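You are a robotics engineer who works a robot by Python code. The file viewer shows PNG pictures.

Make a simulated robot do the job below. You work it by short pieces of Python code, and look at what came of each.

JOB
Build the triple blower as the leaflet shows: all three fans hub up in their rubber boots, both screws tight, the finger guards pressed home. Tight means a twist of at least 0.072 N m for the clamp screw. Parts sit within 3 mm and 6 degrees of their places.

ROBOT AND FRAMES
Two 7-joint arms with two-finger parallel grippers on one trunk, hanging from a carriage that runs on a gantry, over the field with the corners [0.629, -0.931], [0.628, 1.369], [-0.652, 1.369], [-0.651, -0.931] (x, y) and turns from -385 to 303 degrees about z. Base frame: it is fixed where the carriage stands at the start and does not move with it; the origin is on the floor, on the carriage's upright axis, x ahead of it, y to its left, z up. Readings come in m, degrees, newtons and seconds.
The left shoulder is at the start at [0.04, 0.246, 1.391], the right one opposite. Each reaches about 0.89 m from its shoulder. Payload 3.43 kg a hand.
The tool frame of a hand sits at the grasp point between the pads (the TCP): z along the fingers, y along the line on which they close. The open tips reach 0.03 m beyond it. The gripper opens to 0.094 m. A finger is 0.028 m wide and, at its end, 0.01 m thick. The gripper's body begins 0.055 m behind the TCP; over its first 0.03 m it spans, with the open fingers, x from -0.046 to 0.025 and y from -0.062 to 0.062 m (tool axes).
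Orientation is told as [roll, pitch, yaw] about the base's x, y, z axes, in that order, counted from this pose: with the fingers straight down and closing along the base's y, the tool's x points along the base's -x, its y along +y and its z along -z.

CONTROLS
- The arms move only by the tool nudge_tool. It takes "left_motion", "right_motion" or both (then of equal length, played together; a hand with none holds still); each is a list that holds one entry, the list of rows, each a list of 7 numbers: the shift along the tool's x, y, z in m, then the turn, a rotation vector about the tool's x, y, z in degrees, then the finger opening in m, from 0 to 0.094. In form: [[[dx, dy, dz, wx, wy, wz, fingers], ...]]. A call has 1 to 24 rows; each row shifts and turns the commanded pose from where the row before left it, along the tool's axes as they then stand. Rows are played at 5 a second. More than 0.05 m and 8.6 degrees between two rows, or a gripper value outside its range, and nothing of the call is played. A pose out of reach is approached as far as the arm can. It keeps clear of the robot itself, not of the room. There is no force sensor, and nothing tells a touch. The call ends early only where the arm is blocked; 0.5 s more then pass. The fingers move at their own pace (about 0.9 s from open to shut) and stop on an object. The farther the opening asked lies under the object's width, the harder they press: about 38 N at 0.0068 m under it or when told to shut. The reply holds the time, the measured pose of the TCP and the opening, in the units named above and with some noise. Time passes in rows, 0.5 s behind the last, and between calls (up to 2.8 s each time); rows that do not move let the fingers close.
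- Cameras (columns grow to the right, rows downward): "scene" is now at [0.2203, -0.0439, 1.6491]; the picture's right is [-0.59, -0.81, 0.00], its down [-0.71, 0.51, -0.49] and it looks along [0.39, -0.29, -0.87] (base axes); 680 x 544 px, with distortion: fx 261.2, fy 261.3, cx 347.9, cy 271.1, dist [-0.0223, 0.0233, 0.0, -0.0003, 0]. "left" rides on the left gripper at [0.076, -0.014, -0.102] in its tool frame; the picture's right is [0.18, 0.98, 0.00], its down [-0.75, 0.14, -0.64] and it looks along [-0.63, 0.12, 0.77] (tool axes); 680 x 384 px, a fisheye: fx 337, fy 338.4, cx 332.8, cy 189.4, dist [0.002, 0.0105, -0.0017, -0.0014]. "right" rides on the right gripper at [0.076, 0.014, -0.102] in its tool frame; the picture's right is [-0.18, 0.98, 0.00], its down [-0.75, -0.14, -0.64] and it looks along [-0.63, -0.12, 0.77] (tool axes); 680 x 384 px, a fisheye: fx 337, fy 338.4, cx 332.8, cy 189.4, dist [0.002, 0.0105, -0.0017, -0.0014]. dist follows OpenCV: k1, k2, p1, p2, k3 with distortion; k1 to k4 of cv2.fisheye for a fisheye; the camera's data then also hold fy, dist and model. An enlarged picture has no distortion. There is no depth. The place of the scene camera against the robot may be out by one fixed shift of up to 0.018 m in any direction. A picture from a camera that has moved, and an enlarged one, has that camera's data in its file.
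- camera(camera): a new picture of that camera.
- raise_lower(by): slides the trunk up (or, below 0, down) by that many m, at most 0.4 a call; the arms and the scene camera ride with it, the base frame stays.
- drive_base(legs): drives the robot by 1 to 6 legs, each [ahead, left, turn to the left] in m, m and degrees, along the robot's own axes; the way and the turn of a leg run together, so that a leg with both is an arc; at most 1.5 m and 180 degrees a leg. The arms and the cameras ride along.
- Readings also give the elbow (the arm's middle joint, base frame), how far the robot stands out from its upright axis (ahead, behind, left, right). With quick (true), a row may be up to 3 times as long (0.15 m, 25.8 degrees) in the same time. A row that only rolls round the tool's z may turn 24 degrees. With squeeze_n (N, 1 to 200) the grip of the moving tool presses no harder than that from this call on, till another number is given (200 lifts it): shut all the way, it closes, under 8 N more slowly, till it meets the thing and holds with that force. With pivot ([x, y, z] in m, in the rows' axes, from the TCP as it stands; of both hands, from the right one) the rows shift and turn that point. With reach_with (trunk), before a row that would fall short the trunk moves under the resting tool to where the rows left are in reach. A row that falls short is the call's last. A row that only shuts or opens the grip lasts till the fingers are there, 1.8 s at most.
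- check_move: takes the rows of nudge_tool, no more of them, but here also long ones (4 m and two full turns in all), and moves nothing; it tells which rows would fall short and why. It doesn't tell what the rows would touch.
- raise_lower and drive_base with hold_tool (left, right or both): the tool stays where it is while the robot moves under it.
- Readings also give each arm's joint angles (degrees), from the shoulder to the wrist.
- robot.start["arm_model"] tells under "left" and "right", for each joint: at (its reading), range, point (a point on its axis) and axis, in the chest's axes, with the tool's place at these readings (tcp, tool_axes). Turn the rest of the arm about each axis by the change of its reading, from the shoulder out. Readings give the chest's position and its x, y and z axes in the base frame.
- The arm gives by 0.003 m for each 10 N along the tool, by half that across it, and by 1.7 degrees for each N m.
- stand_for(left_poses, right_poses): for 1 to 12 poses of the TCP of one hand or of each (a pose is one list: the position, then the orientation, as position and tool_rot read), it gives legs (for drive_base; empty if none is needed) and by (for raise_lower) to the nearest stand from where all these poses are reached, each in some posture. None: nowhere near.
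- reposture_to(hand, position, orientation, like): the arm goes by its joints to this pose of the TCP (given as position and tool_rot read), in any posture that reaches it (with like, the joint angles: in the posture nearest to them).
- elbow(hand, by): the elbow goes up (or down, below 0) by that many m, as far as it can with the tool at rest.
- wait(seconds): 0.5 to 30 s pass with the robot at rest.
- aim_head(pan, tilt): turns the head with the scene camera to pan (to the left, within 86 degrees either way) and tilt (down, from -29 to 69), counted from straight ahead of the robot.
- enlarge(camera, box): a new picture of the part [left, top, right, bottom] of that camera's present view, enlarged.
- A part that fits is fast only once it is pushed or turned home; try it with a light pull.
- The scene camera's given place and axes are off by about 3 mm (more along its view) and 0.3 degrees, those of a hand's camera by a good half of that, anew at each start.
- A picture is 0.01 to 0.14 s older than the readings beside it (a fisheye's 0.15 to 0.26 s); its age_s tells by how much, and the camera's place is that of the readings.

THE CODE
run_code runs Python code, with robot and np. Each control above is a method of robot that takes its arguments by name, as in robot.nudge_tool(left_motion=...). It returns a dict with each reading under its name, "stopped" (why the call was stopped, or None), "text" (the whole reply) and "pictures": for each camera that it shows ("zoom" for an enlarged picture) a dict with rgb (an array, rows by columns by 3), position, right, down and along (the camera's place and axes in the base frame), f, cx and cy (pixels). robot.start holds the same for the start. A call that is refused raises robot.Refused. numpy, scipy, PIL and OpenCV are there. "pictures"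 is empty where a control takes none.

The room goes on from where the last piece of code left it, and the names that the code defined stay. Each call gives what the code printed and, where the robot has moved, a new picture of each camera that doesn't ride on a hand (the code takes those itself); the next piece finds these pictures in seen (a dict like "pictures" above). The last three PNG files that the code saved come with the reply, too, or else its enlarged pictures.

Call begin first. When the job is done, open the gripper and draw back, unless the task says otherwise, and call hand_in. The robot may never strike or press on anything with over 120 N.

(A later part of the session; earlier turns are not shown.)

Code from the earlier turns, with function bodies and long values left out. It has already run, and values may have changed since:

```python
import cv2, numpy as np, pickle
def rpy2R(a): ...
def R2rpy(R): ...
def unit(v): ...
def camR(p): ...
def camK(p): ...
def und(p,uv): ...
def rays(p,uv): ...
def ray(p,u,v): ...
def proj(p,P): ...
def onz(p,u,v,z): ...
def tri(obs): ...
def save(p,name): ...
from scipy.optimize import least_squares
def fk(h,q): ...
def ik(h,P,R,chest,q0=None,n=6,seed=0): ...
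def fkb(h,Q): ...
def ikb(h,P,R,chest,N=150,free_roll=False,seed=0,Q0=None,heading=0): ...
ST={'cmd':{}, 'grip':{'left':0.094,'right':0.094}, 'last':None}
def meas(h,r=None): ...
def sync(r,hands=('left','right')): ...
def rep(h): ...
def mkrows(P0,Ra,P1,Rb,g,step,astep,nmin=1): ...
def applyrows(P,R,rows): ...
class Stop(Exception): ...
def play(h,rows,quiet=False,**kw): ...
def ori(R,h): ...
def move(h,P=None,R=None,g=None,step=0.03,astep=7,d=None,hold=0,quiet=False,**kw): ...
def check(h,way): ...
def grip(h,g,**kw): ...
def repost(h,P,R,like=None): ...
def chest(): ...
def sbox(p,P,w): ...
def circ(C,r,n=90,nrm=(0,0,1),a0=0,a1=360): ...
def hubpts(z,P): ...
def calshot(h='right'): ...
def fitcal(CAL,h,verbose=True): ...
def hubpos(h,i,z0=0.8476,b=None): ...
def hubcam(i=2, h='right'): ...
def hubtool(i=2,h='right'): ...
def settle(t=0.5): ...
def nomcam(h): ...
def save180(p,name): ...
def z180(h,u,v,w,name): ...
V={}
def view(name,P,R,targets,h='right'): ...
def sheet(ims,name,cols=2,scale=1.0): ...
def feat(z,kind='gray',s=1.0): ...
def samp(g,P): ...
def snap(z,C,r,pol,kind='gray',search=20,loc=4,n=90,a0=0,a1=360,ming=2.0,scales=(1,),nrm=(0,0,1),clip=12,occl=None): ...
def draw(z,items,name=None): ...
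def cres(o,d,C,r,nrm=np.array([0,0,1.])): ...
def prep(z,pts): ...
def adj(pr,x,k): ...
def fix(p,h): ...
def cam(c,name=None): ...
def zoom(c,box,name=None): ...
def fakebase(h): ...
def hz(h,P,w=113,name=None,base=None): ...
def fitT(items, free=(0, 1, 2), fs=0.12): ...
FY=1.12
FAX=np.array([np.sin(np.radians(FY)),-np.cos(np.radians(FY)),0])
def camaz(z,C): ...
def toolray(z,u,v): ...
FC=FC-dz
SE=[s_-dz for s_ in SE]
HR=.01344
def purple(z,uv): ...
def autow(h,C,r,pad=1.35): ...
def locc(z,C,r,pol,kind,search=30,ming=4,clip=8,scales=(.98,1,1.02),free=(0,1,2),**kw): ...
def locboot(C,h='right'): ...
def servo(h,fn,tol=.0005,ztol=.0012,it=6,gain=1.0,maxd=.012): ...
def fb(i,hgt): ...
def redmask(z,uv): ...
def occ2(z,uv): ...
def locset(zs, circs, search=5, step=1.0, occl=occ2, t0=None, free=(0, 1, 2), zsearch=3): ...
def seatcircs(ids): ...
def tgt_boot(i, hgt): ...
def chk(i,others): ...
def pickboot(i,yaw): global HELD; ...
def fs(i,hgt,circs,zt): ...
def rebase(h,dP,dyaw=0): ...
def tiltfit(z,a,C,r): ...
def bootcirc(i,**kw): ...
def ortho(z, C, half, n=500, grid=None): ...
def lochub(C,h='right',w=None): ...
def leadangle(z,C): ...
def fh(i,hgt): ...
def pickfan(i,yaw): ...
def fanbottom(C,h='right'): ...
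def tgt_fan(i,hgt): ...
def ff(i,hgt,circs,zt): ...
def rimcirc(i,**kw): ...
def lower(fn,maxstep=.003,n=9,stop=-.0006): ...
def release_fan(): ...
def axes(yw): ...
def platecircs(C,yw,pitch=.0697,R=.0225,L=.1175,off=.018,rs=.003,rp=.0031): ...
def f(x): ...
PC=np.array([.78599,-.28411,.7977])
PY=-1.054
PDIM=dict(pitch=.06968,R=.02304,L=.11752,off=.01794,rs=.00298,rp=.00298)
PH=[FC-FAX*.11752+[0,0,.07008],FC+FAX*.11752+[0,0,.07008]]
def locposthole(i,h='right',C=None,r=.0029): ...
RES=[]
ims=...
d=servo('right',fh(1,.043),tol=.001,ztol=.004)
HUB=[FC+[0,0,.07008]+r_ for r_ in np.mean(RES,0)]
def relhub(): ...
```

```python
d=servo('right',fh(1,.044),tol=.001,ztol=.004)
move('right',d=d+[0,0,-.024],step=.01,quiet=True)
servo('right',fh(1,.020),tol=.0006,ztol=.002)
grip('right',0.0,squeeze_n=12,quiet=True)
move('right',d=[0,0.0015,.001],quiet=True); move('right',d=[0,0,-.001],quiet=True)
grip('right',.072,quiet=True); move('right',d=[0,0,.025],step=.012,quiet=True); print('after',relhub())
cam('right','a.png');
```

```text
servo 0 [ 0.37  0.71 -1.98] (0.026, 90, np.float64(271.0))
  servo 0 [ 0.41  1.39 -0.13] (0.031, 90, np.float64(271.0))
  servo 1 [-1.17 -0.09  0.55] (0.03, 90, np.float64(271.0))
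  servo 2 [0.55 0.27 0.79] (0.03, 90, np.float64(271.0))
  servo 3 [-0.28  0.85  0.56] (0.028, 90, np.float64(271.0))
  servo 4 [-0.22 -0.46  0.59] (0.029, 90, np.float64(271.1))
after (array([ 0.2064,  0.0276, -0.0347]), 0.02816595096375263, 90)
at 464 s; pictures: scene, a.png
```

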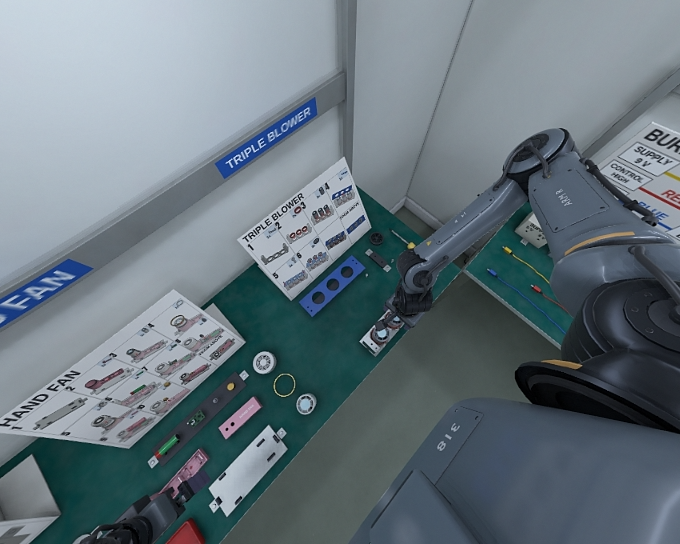

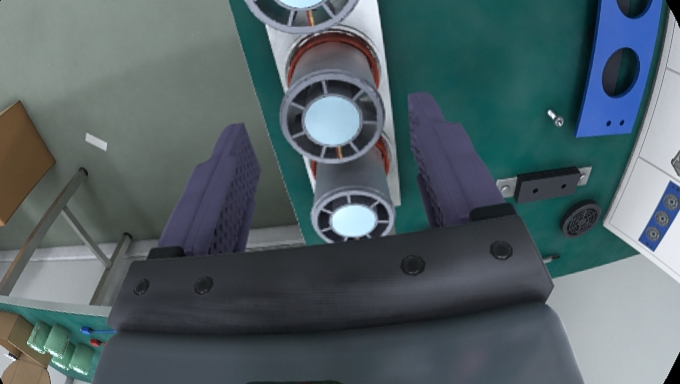

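```python
HUB[1]=HUB[2]-FAX*.06968+[.00017,-.00013,0]; FY=1.2; FAX,FSX=axes(FY)
move('right',d=[0,0,.06],quiet=True)
move('right',[.66,-.30,.97],180,g=.088,quiet=True)
move('right',[.75,-.285,.93],90+PY,quiet=True)
move('right',PC+[0,0,.085],quiet=True)
move('right',PC+[0,0,.048])
def locplate(C,yw,h='right',ids=(0,1,2),fityaw=True,search=25):
    cs=platecircs(C,yw,**PDIM); items=[]; ims=[]
    for j in ids:
        c,r_=cs[j]; u,v=proj(fakebase(h),c)
        if not(-40<v<260): continue
        z=hz(h,c,autow(h,c,r_,1.5)); a=snap(z,c,r_,1,'b',search=search,scales=(.98,1,1.02),ming=6,clip=15,occl=None); 
        if len(a)>12: items.append((j,z,a,rays(z,a))); ims.append(draw(z,[a]))
    def f(x):
        cs=platecircs(C+x[:3]/1000,yw+(x[3] if fityaw else 0),**PDIM); return np.r_[np.concatenate([cres(z['position'],d,*cs[j]) for j,z,a,d in items])*1000,x[3]*1e-3]
    s=least_squares(f,np.zeros(4),loss='cauchy',f_scale=.1); ST['imgs']=ims; inl=np.abs(s.fun)<.3
    return C+s.x[:3]/1000,yw+s.x[3],items[0][1],(round(float(np.std(s.fun[inl])),3),int(inl.sum()),len(inl))
def fp(hgt):
    def fn():
        C,yw,z,q=locplate(PC,PY); return C+[0,0,hgt]-z['tcp'],(round(yw,2),np.round(R2rpy(z['R']),2),q)
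    return fn
servo('right',fp(.046),tol=.001,ztol=.003); sheet(ST['imgs'],'a.png',cols=3,scale=.7); cam('right','b.png');
```

```text
right t473.4 pos [ 0.7859 -0.287   0.8448] rpy [0.0, 0.2, 88.9] w 0.0882 dev mm [-0.1 -2.9 -0.9] deg [-0.2  0.  -0. ] q [ 54  30 -94  70 -58 -21  35] 
  servo 0 [ 2.12  1.98 -0.73] (np.float64(-1.15), array([-0.05,  0.07, 88.8 ]), (0.054, 159, 198))
  servo 1 [-0.04 -1.4  -0.65] (np.float64(-1.08), array([ 0.02,  0.1 , 88.84]), (0.059, 170, 202))
  servo 2 [ 0.04  0.14 -0.76] (np.float64(-1.12), array([-0.07,  0.15, 88.8 ]), (0.064, 165, 202))
at 476 s; pictures: scene, a.png, b.png
```

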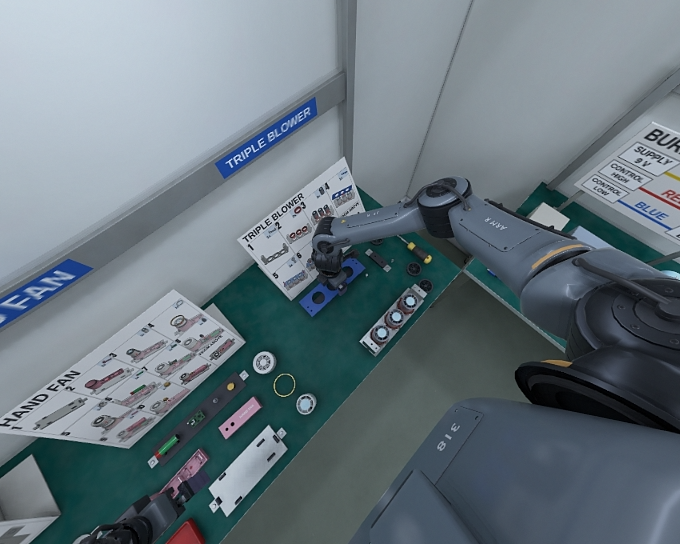

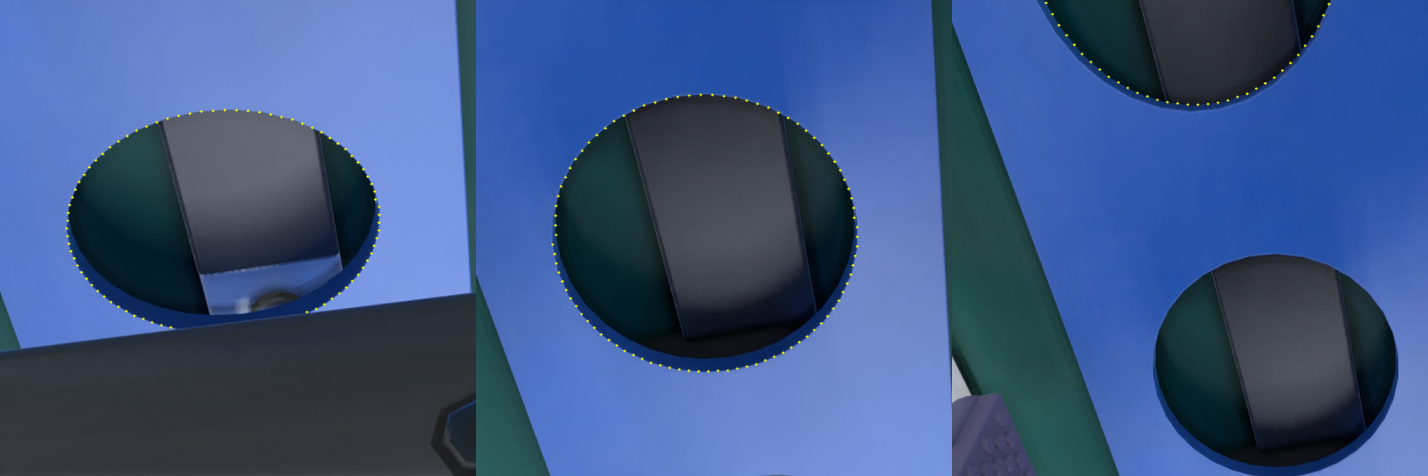

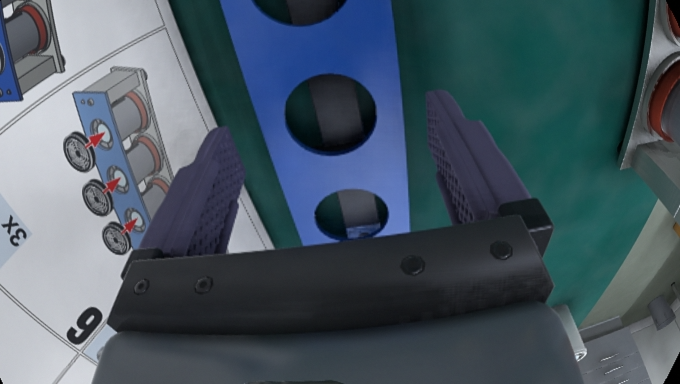

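```python
move('right',d=[0,0,-.0245],step=.008,quiet=True)
servo('right',fp(.022),tol=.0008,ztol=.0015)
grip('right',0.0,squeeze_n=38); settle()
C,yw,z,q=locplate(PC,PY); print('in tool',z['R'].T@(C-z['tcp'])*1000,yw,q)
move('right',d=[0,0,.006],step=.002,quiet=True); move('right',d=[0,0,.03],step=.008); settle()
def plate6(C,yw,h='right'):
    cs=platecircs(C,yw,**PDIM); items=[]; ims=[]
    for j in (0,1,2):
        c,r_=cs[j]; u,v=proj(fakebase(h),c)
        if not(-60<v<260): continue
        z=hz(h,c,autow(h,c,r_,1.5)); a=snap(z,c,r_,1,'b',search=8 if j!=1 else 20,scales=(1,),ming=6,clip=15)
        if len(a)>12: items.append((j,z,a,rays(z,a))); ims.append(draw(z,[a]))
    ST['imgs']=ims; return items
C,yw,z,q=locplate(PC+[0,0,.036],PY); HELD=z['R'].T@(C-z['tcp']); print('in tool',HELD*1000,yw-R2rpy(z['R'])[2]+90,q)
sheet(ST['imgs'],'a.png',cols=3,scale=.7); cam('right','b.png');
```

```text
servo 0 [-0.97 -0.29 -0.61] (np.float64(-1.11), array([-0.01, -0.  , 88.82]), (0.049, 127, 167))
  servo 1 [-0.31  0.22 -0.84] (np.float64(-1.19), array([ 0.  ,  0.07, 88.76]), (0.051, 126, 166))
right t479.6 pos [ 0.7866 -0.2856  0.8202] rpy [0.0, 0.1, 88.9] w 0.072 dev mm [-0.5 -1.8 -1. ] deg [-0.1  0.  -0. ] q [ 53  28 -96  64 -54 -19  33] 
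in tool [-0.4253 -0.3664 22.7214] -1.0948384144007612 (0.05, 125, 165)
right t482.5 pos [ 0.7878 -0.2864  0.8557] rpy [0.0, 0.1, 88.9] w 0.072 dev mm [ 0.7 -2.6 -1.5] deg [-0.1  0.  -0. ] q [ 56  31 -94  72 -59 -20  37] 
in tool [-0.4291 -0.336  22.6705] 0.02567934818607398 (0.07, 113, 157)
at 483 s; pictures: scene, a.png, b.png
```

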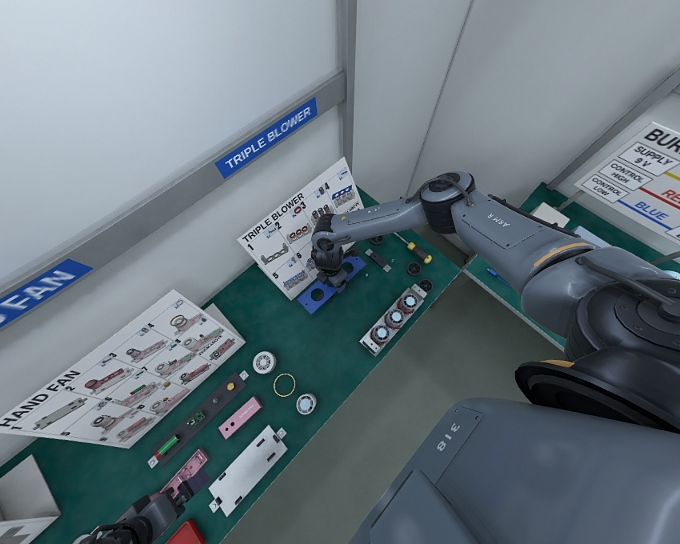

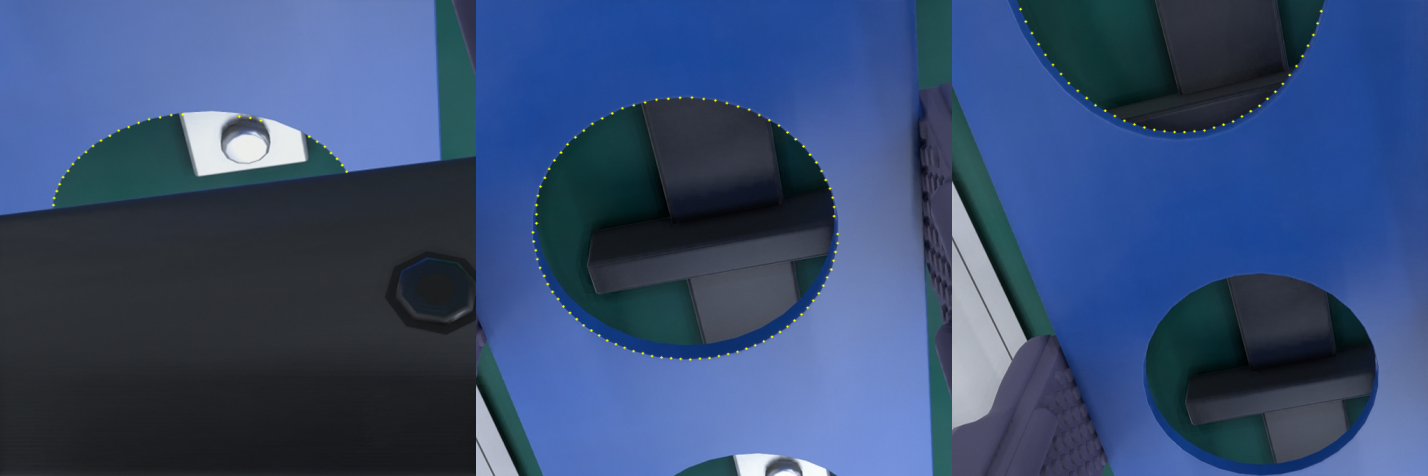

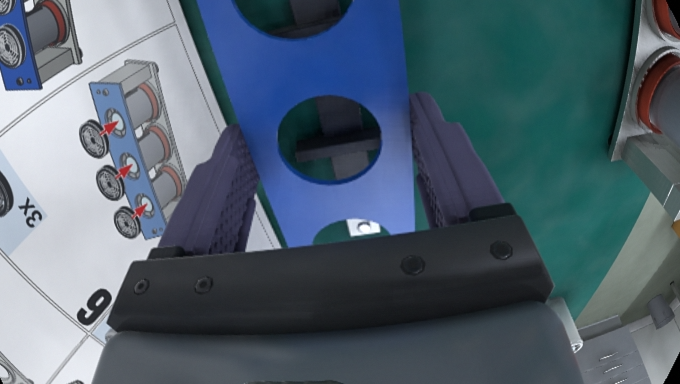

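```python
move('right',d=[-.02,0,.085],step=.02,quiet=True)
PTOP=FC+[0,0,.07008+.004]
move('right',PTOP+[0,0,.075],90+FY,step=.02,quiet=True)
move('right',PTOP+[0,0,.016]-ST['cmd']['right'][1]@HELD,step=.015)
def fpl(hgt):
    def fn():
        z=hz('right',HUB[1],autow('right',HUB[1],.03,1.3))
        C,rms,n,a=locc(z,HUB[1],HR,-1,'r',search=40,ming=8,clip=25); t=C-HUB[1]
        Cp,r2,n2,a2=locc(z,z['tcp']+z['R']@HELD,PDIM['R'],1,'blue',search=6,scales=(1,),ming=3); ST['img']=draw(z,[a,a2])
        return PTOP+t+[0,0,hgt]-(z['tcp']+z['R']@HELD),(np.round(t*1000,1),round(rms,3),n,np.round(R2rpy(z['R']),2),'slip',np.round((z['R'].T@(Cp-z['tcp'])-HELD)*1000,1),'dev',np.round((meas('right')[0]-ST['cmd']['right'][0])*1000,1))
    return fn
servo('right',fpl(.012),tol=.0006)
S=cam('scene'); zs=[hz('scene',PH[0],60,base=S),hz('scene',PH[1],60,base=S)]
sheet([ST['img'],cam('right')]+zs,'a.png')
```

```text
right t488.3 pos [ 0.5478 -0.3419  0.9049] rpy [-0.2, 0.2, 91.2] w 0.072 dev mm [-1.2 -1.2  0.1] deg [-0.2 -0.2  0. ] q [  45   62 -100  121  -52  -42   44] 
  servo 0 [ 1.01  1.65 -4.9 ] (array([ 0.2,  0.3, -0.1]), 0.031, 90, array([-0.17,  0.2 , 91.19]), 'slip', array([-0.2, -0.1,  0.4]), 'dev', array([-1.1, -1. ,  0.3]))
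  servo 1 [ 0.34 -0.08  0.46] (array([-1. , -0.8, -0.8]), 0.03, 90, array([-0.14,  0.2 , 91.18]), 'slip', array([-0.2, -0.1,  0.4]), 'dev', array([-0.3, -1.6,  0.1]))
at 490 s; pictures: scene, a.png
```

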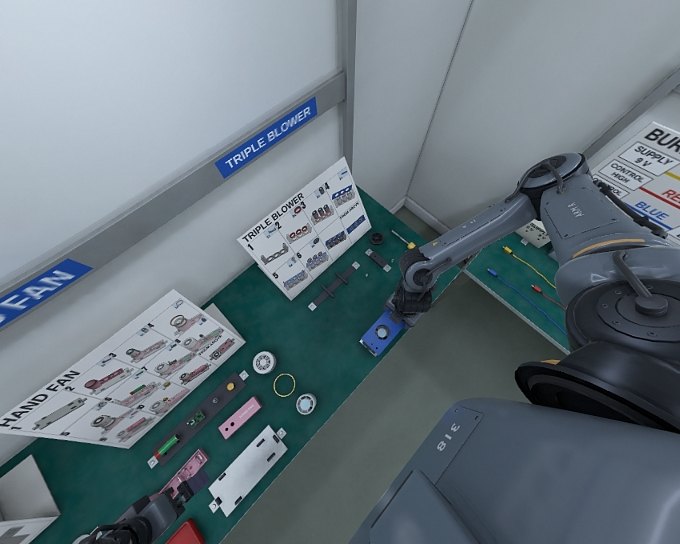

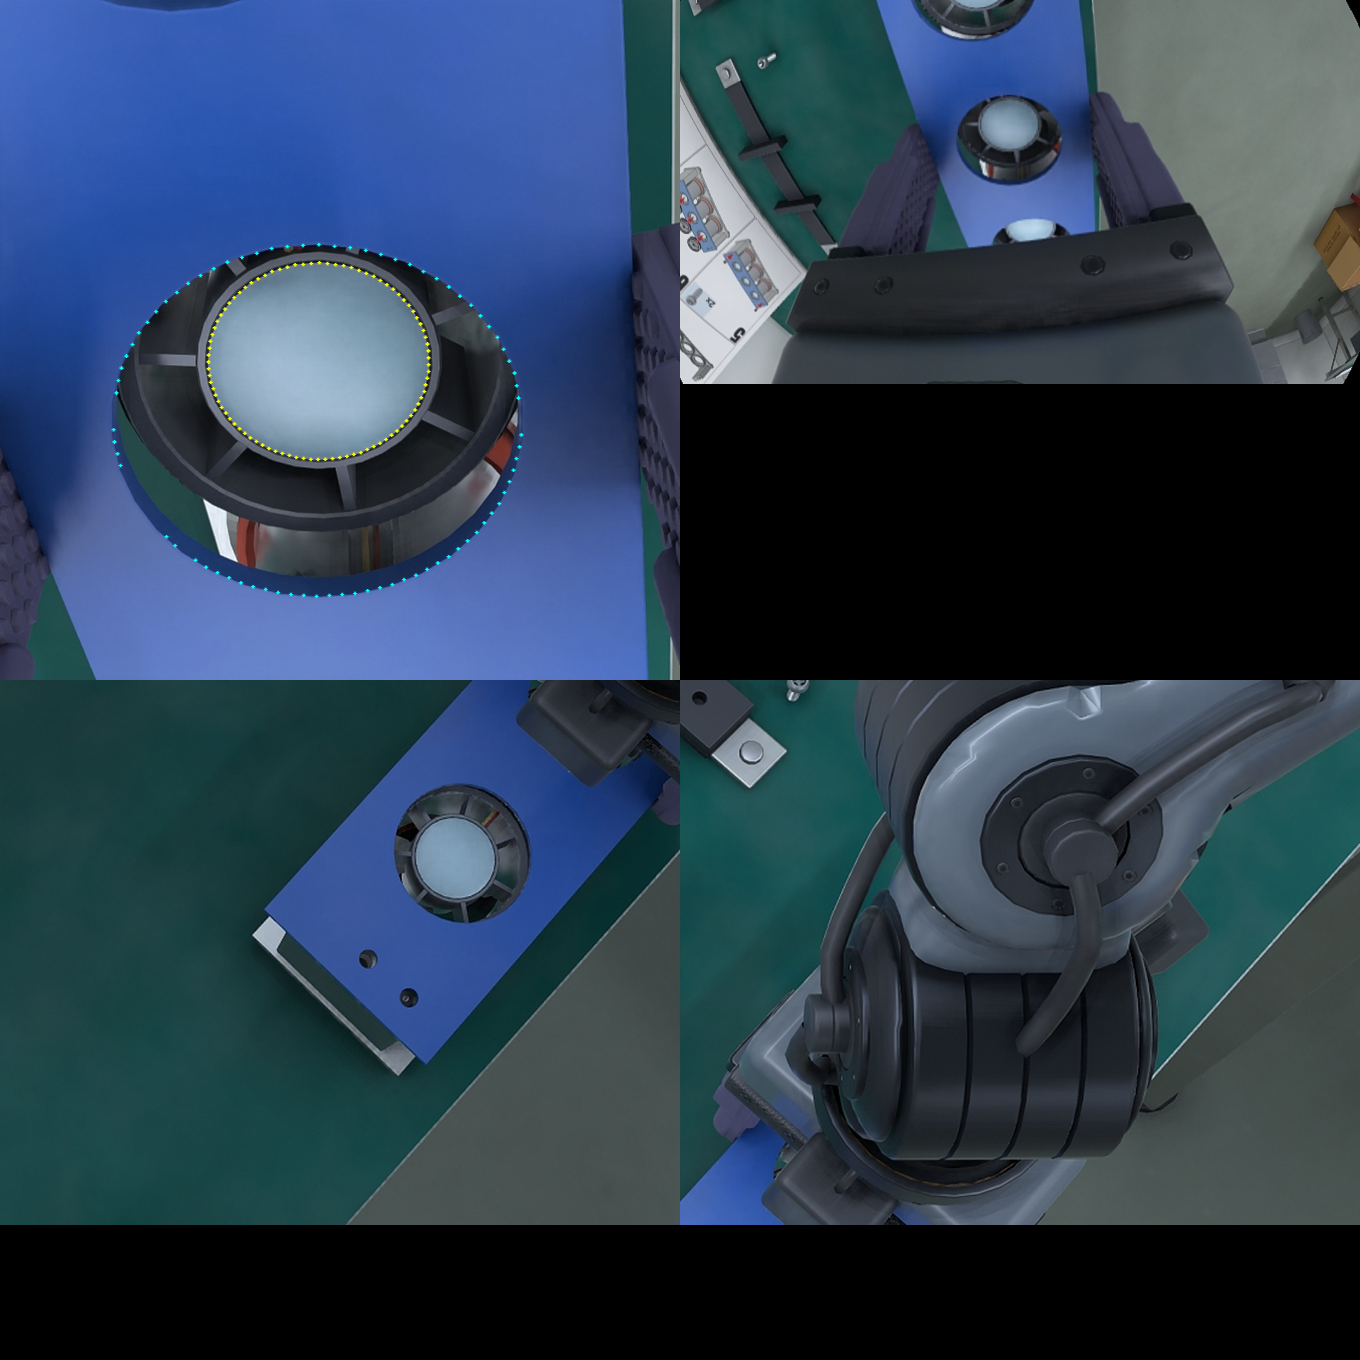

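```python
lower(fpl(0),maxstep=.002,n=9,stop=-.0005)
S=cam('scene'); zs=[hz('scene',PH[0],45,base=S)]
sheet([ST['img']]+zs,'a.png')
```

```text
[-0.49  0.68 -9.15] (array([-1.2,  1. , -2.1]), 0.029, 90, array([-0.15,  0.18, 91.16]), 'slip', array([-0.1, -0. ,  0.3]), 'dev', array([-0.2, -1.3, -0.8]))
[ 0.41 -0.17 -7.41] (array([-1.2,  0.9, -1.9]), 0.031, 90, array([-0.11,  0.19, 91.17]), 'slip', array([-0.2, -0.1,  0.5]), 'dev', array([-1.4, -2.2, -0.8]))
[ 0.34 -0.4  -5.53] (array([ 0.1, -0.4, -0.4]), 0.028, 90, array([-0.18,  0.16, 91.17]), 'slip', array([-0.1, -0.1,  0.3]), 'dev', array([-1.4, -2. ,  0.5]))
[-0.38  0.33 -3.1 ] (array([-0.2,  0.4, -0.6]), 0.032, 90, array([-0.13,  0.21, 91.21]), 'slip', array([-0.1, -0.1,  0.3]), 'dev', array([-0.5, -1.6, -0.9]))
[-0.37  0.29 -1.31] (array([ 0.6,  0.1, -0.5]), 0.031, 90, array([-0.18,  0.17, 91.18]), 'slip', array([-0.1, -0.1,  0.2]), 'dev', array([-0.5, -1.9, -0.9]))
[-0.46  0.4  -0.66] (array([-0.8, -0.2, -0.3]), 0.032, 90, array([-0.04,  0.19, 91.03]), 'slip', array([-0.1, -0.1,  0.3]), 'dev', array([-0.1, -3. ,  1. ]))
[-0.53  0.04 -0.6 ] (array([-0.9, -0.2, -0.4]), 0.032, 90, array([-0.04,  0.26, 91.04]), 'slip', array([-0.1, -0.1,  0.2]), 'dev', array([ 0.2, -2.9,  1.8]))
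[-0.53 -0.06 -0.61] (array([-0.7, -0.3, -0.4]), 0.034, 90, array([-0.09,  0.27, 91.04]), 'slip', array([-0.1, -0.1,  0.2]), 'dev', array([ 0.5, -2.8,  2.7]))
[-0.5  -0.09 -0.53] (array([-0. , -0.3,  0.5]), 0.032, 90, array([-0.11,  0.24, 91.07]), 'slip', array([-0.1, -0.1,  0.1]), 'dev', array([ 0.8, -2.7,  3.6]))
at 499 s; pictures: scene, a.png
```

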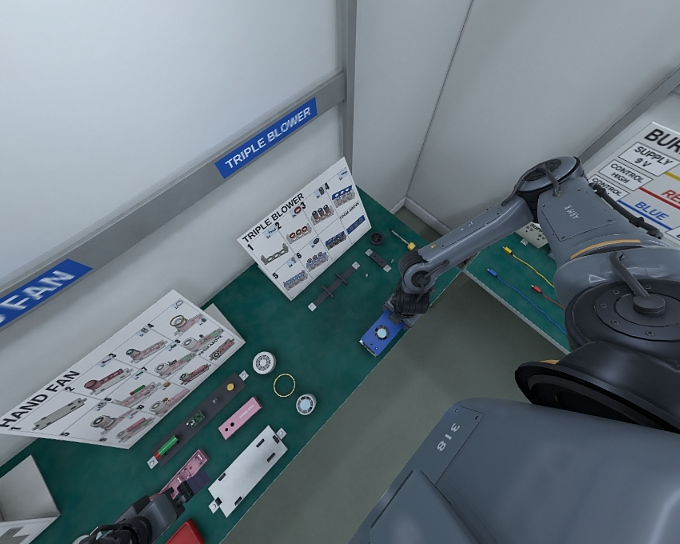

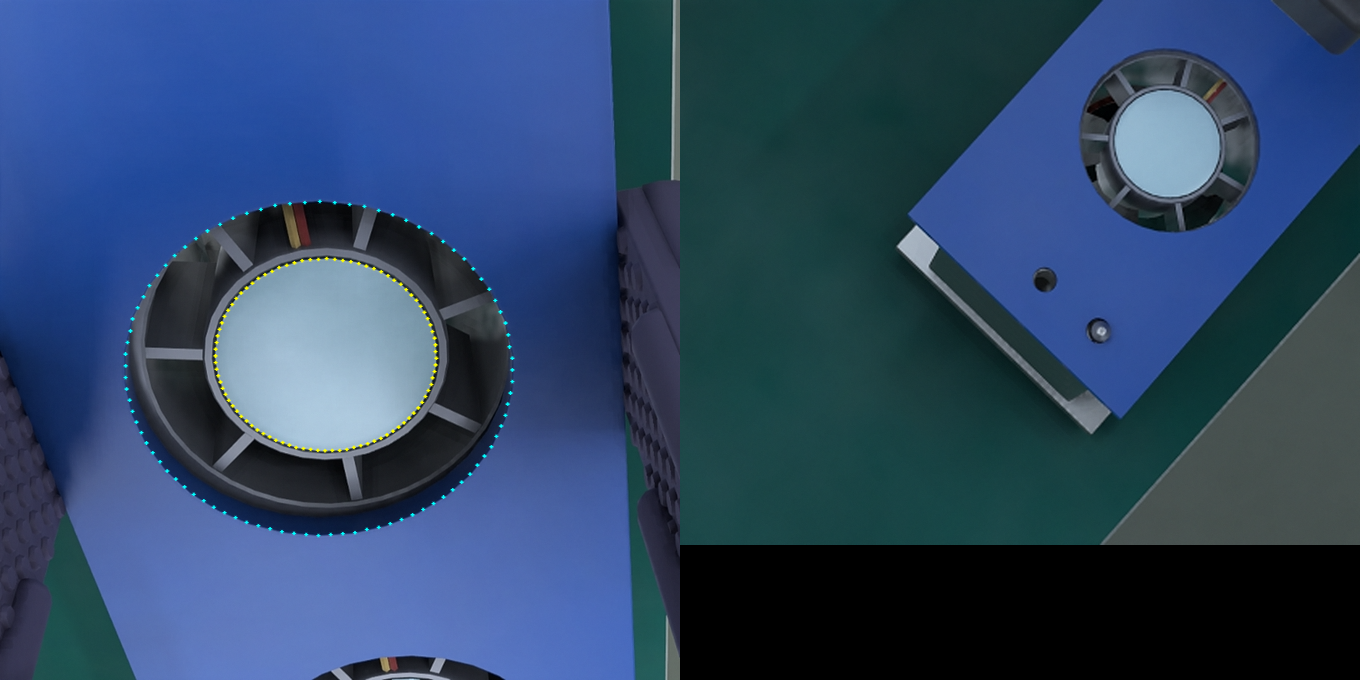

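```python
fn=fpl(0.0005)
move('right',d=[0.0008,-0.0005,.003],step=.0015,quiet=True); settle(); d,info=fn(); print(np.round(d*1000,2),info)
for k in range(4):
    if np.linalg.norm(d[:2])<.00028: break
    move('right',d=[d[0],d[1],0.0005 if d[2]>-.0002 else 0],quiet=True); settle(); d,info=fn(); print(np.round(d*1000,2),info)
grip('right',.088); move('right',d=[0,0,.04],step=.01,quiet=True)
move('right',PH[0]+[0,-.01,.085],quiet=True); settle(); zA=hz('right',PH[0]+[-.008,0,.004],70)
move('right',PH[1]+[0,.0,.10],180,quiet=True)
move('right',PH[1]+[-0.03,0.0,.10],quiet=True); settle(); zB=hz('right',PH[1]+[.008,0,.004],70)
sheet([zA,zB],'a.png')
```

```text
[-0.54  0.01 -0.07] (array([-0.1, -0.3,  0.4]), 0.031, 90, array([-0.06,  0.22, 91.07]), 'slip', array([-0.1, -0.1,  0.2]), 'dev', array([ 0. , -2.4,  0.6]))
[-0.19  0.45 -0.14] (array([-0.1,  1. , -1.1]), 0.032, 90, array([-0.11,  0.3 , 91.11]), 'slip', array([-0.2, -0.1,  0.3]), 'dev', array([ 0.3, -2.9,  0.1]))
[ 0.06  0.56 -0.03] (array([-0. ,  1.1, -1. ]), 0.03, 90, array([-0.11,  0.22, 91.13]), 'slip', array([-0.1, -0.1,  0.1]), 'dev', array([-0.2, -2.2, -0.1]))
[ 0.48  0.03 -0.08] (array([ 0.3,  1. , -1.3]), 0.032, 90, array([-0.11,  0.11, 91.13]), 'slip', array([-0.1, -0.1,  0.2]), 'dev', array([-0.7, -1.7, -1.9]))
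[ 0.45 -0.3  -0.14] (array([ 0.3,  0.7, -1.5]), 0.03, 90, array([-0.09,  0.1 , 91.13]), 'slip', array([-0.1, -0.1,  0.2]), 'dev', array([-1.1, -1.6, -2.4]))
right t504.8 pos [ 0.5487 -0.3391  0.8883] rpy [-0.1, 0.1, 91.2] w 0.0877 dev mm [-0.9 -1.2 -2.3] deg [-0.1 -0.1  0. ] q [  43   60 -100  118  -49  -42   42]
at 512 s; pictures: scene, a.png
```

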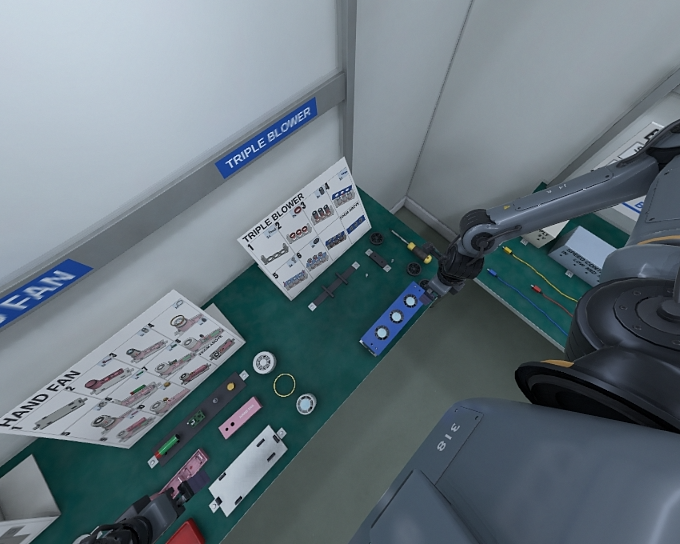

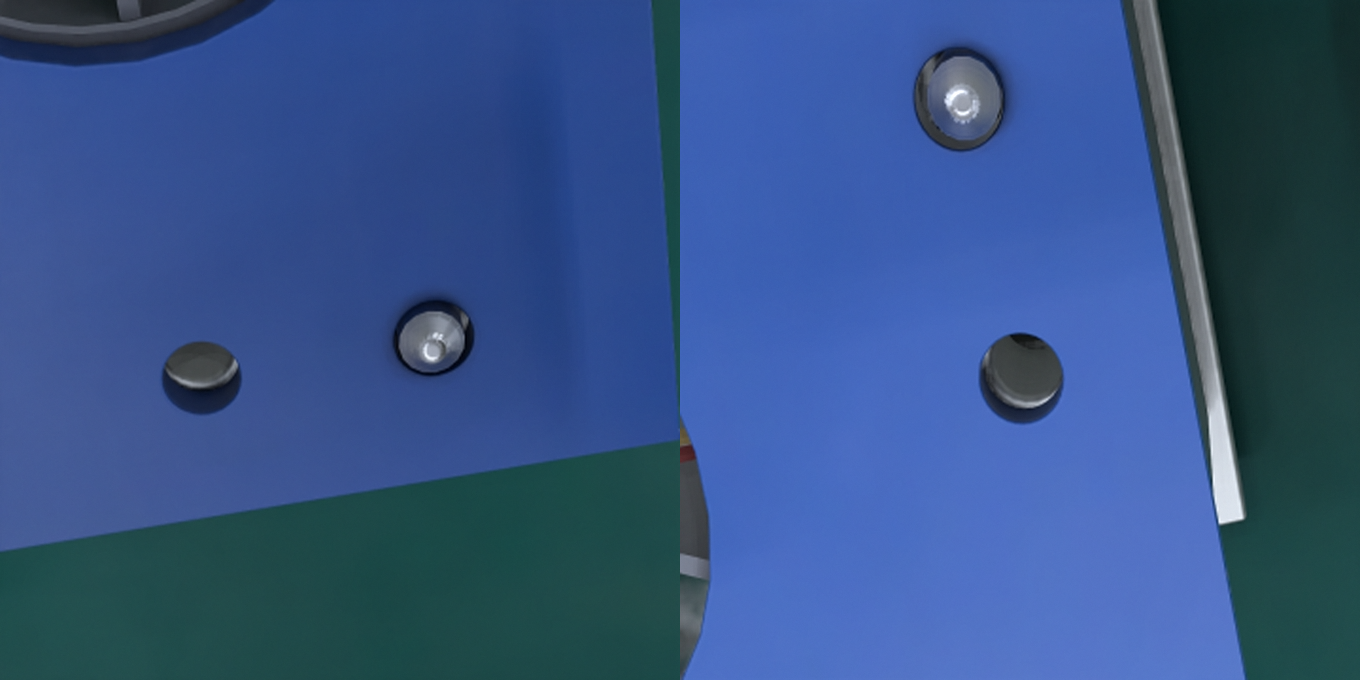

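```python
SC=[np.array([.7285,-.4015,.795]),np.array([.700,-.513,.795])]
TT={'s1':(SC[0]-[0,0,.005],60),'s2':(SC[1]-[0,0,.005],60),'tip':([.795,-.612,.785],70),'hd':([.65,-.61,.795],220),'butt':([.605,-.61,.795],100)}
move('right',[.62,-.47,.97],90,quiet=True)
v=view('c1',[.71,-.43,.87],90,TT)
v=view('c2',[.70,-.42,.87],0,TT)
v=view('c3',[.68,-.53,.87],0,TT)
v=view('c4',[.77,-.60,.87],0,TT)
v=view('c5',[.70,-.56,.89],90,TT); rep('right')
sheet([V[k]['b'] for k in ('c1','c2','c3','c4','c5')],'a.png')
sheet([V['c1']['s1'],V['c2']['s1'],V['c3']['s2'],V['c5']['s2']],'b.png')
sheet([V['c4']['tip'],V['c3']['hd'],V['c5']['tip'],V['c5']['hd']],'c.png')
```

```text
right t527.6 pos [ 0.7001 -0.5613  0.89  ] rpy [-0.1, 0.2, 90.0] w 0.0877 dev mm [ 0.1 -1.3  0. ] deg [-0.2 -0.1  0. ] q [  63   67 -108   85  -46   -7   16] 
Traceback (most recent call last):
  File "code72", line 12, in <module>
    sheet([V['c4']['tip'],V['c3']['hd'],V['c5']['tip'],V['c5']['hd']],'c.png')
                                                       ~~~~~~~^^^^^^
KeyError: 'hd'
at 528 s; pictures: scene, a.png, b.png
```

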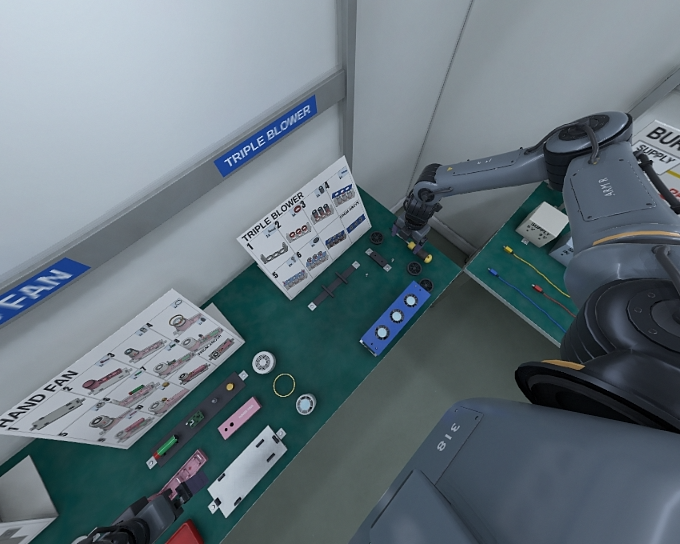

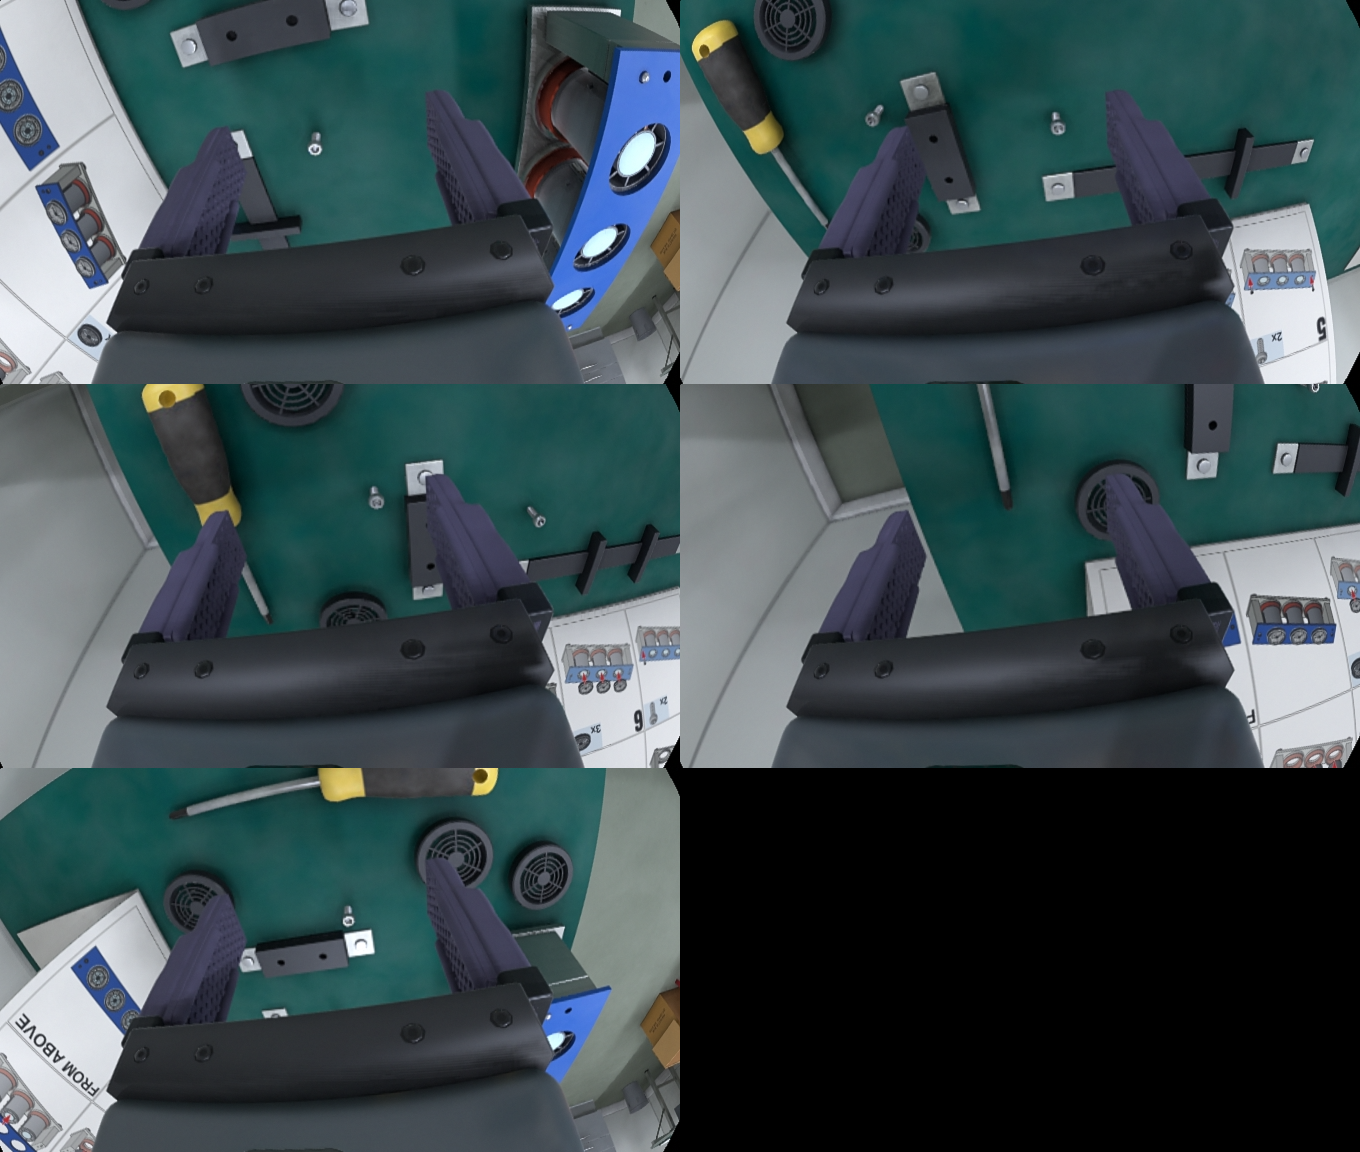

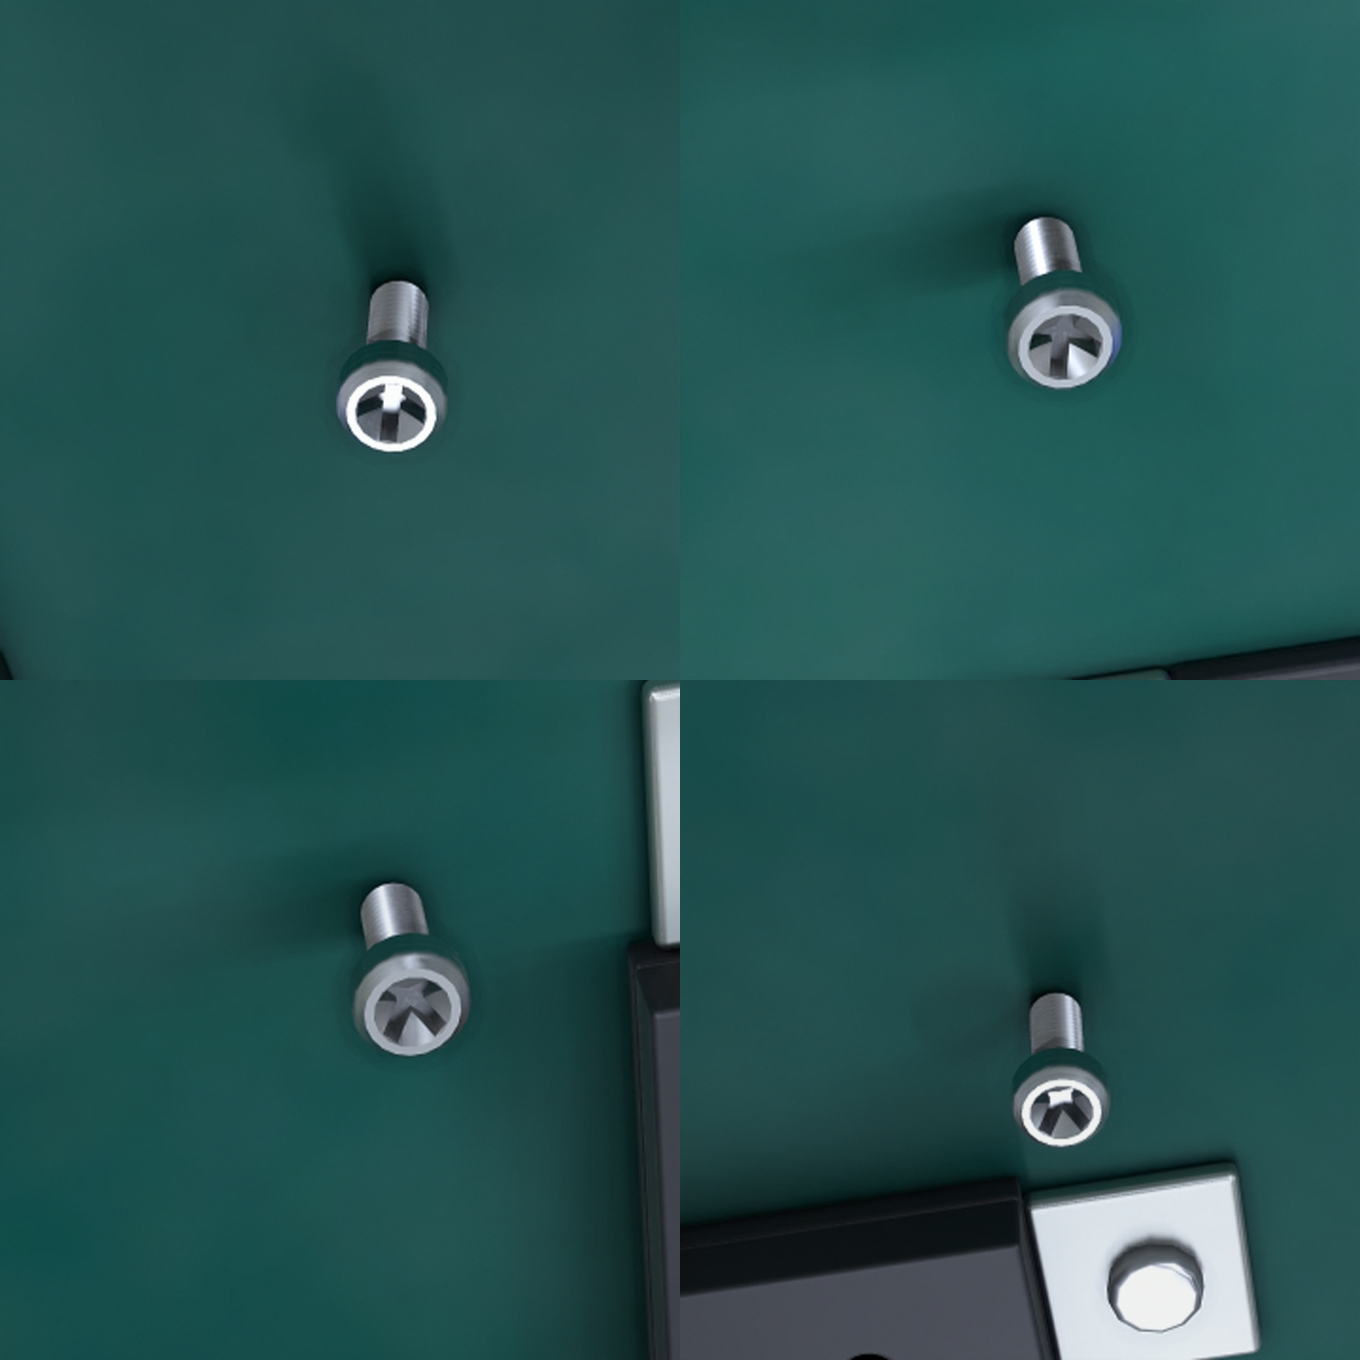

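```python
X1,e=tri([(V['c1']['s1'],391.5,413.5),(V['c2']['s1'],383,346.5)]); print(X1,e)
X2,e=tri([(V['c3']['s2'],412,332),(V['c5']['s2'],381.5,432.5)]); print(X2,e)
for z,X,uv in ((V['c1']['s1'],X1,(391.5,413.5)),(V['c2']['s1'],X1,(383,346.5)),(V['c3']['s2'],X2,(412,332)),(V['c5']['s2'],X2,(381.5,432.5))):
    C=onz(z,*uv,.7975); a=snap(z,C,.0034,1,'gray',search=4,scales=(.9,.95,1,1.05),ming=4,n=40); d=rays(z,a); P=z['position']+d*((C[2]-z['position'][2])/d[:,2])[:,None]
    a2=snap(z,C,.0042,-1,'gray',search=3,scales=(.9,.95,1,1.05),ming=4,n=40); d=rays(z,a2); P2=z['position']+d*((C[2]-z['position'][2])/d[:,2])[:,None]
    print(C,np.median(np.linalg.norm(P-C,axis=1))*1000,np.median(np.linalg.norm(P2-C,axis=1))*1000)
z=V['c2']['s1']; C=onz(z,383,346.5,.7975)
im=draw(z,[circ(C,.004,30),circ(C-[0,0,.0015],.00475,30),circ(C-[0,0,.005],.00475,30),circ(C-[0,0,.017],.0025,20)])
z=V['c5']['s2']; C=onz(z,381.5,432.5,.7975)
im2=draw(z,[circ(C,.004,30),circ(C-[0,0,.0015],.00475,30),circ(C-[0,0,.005],.00475,30),circ(C-[0,0,.017],.0025,20)])
sheet([cv2.resize(im[170:430,240:500],None,fx=2.6,fy=2.6),cv2.resize(im2[260:520,250:510],None,fx=2.6,fy=2.6)],'a.png')
sheet([V['c4']['tip'],V['c3']['hd'],V['c5']['tip'],V['c2']['hd']],'c.png')
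```

```text
[ 0.7253 -0.3979  0.7966] [0.0004 0.0004]
[ 0.6969 -0.5069  0.7961] [0.0003 0.0003]
[ 0.7249 -0.3989  0.7975] 2.8691518982340067 3.6185795576496185
[ 0.7252 -0.3978  0.7975] 2.821862746073219 3.6098252895517797
[ 0.6959 -0.5071  0.7975] 2.856614478060221 3.5794451369989257
[ 0.697  -0.5076  0.7975] 2.871934615813662 3.638061252137001
at 528 s; pictures: a.png, c.png
```

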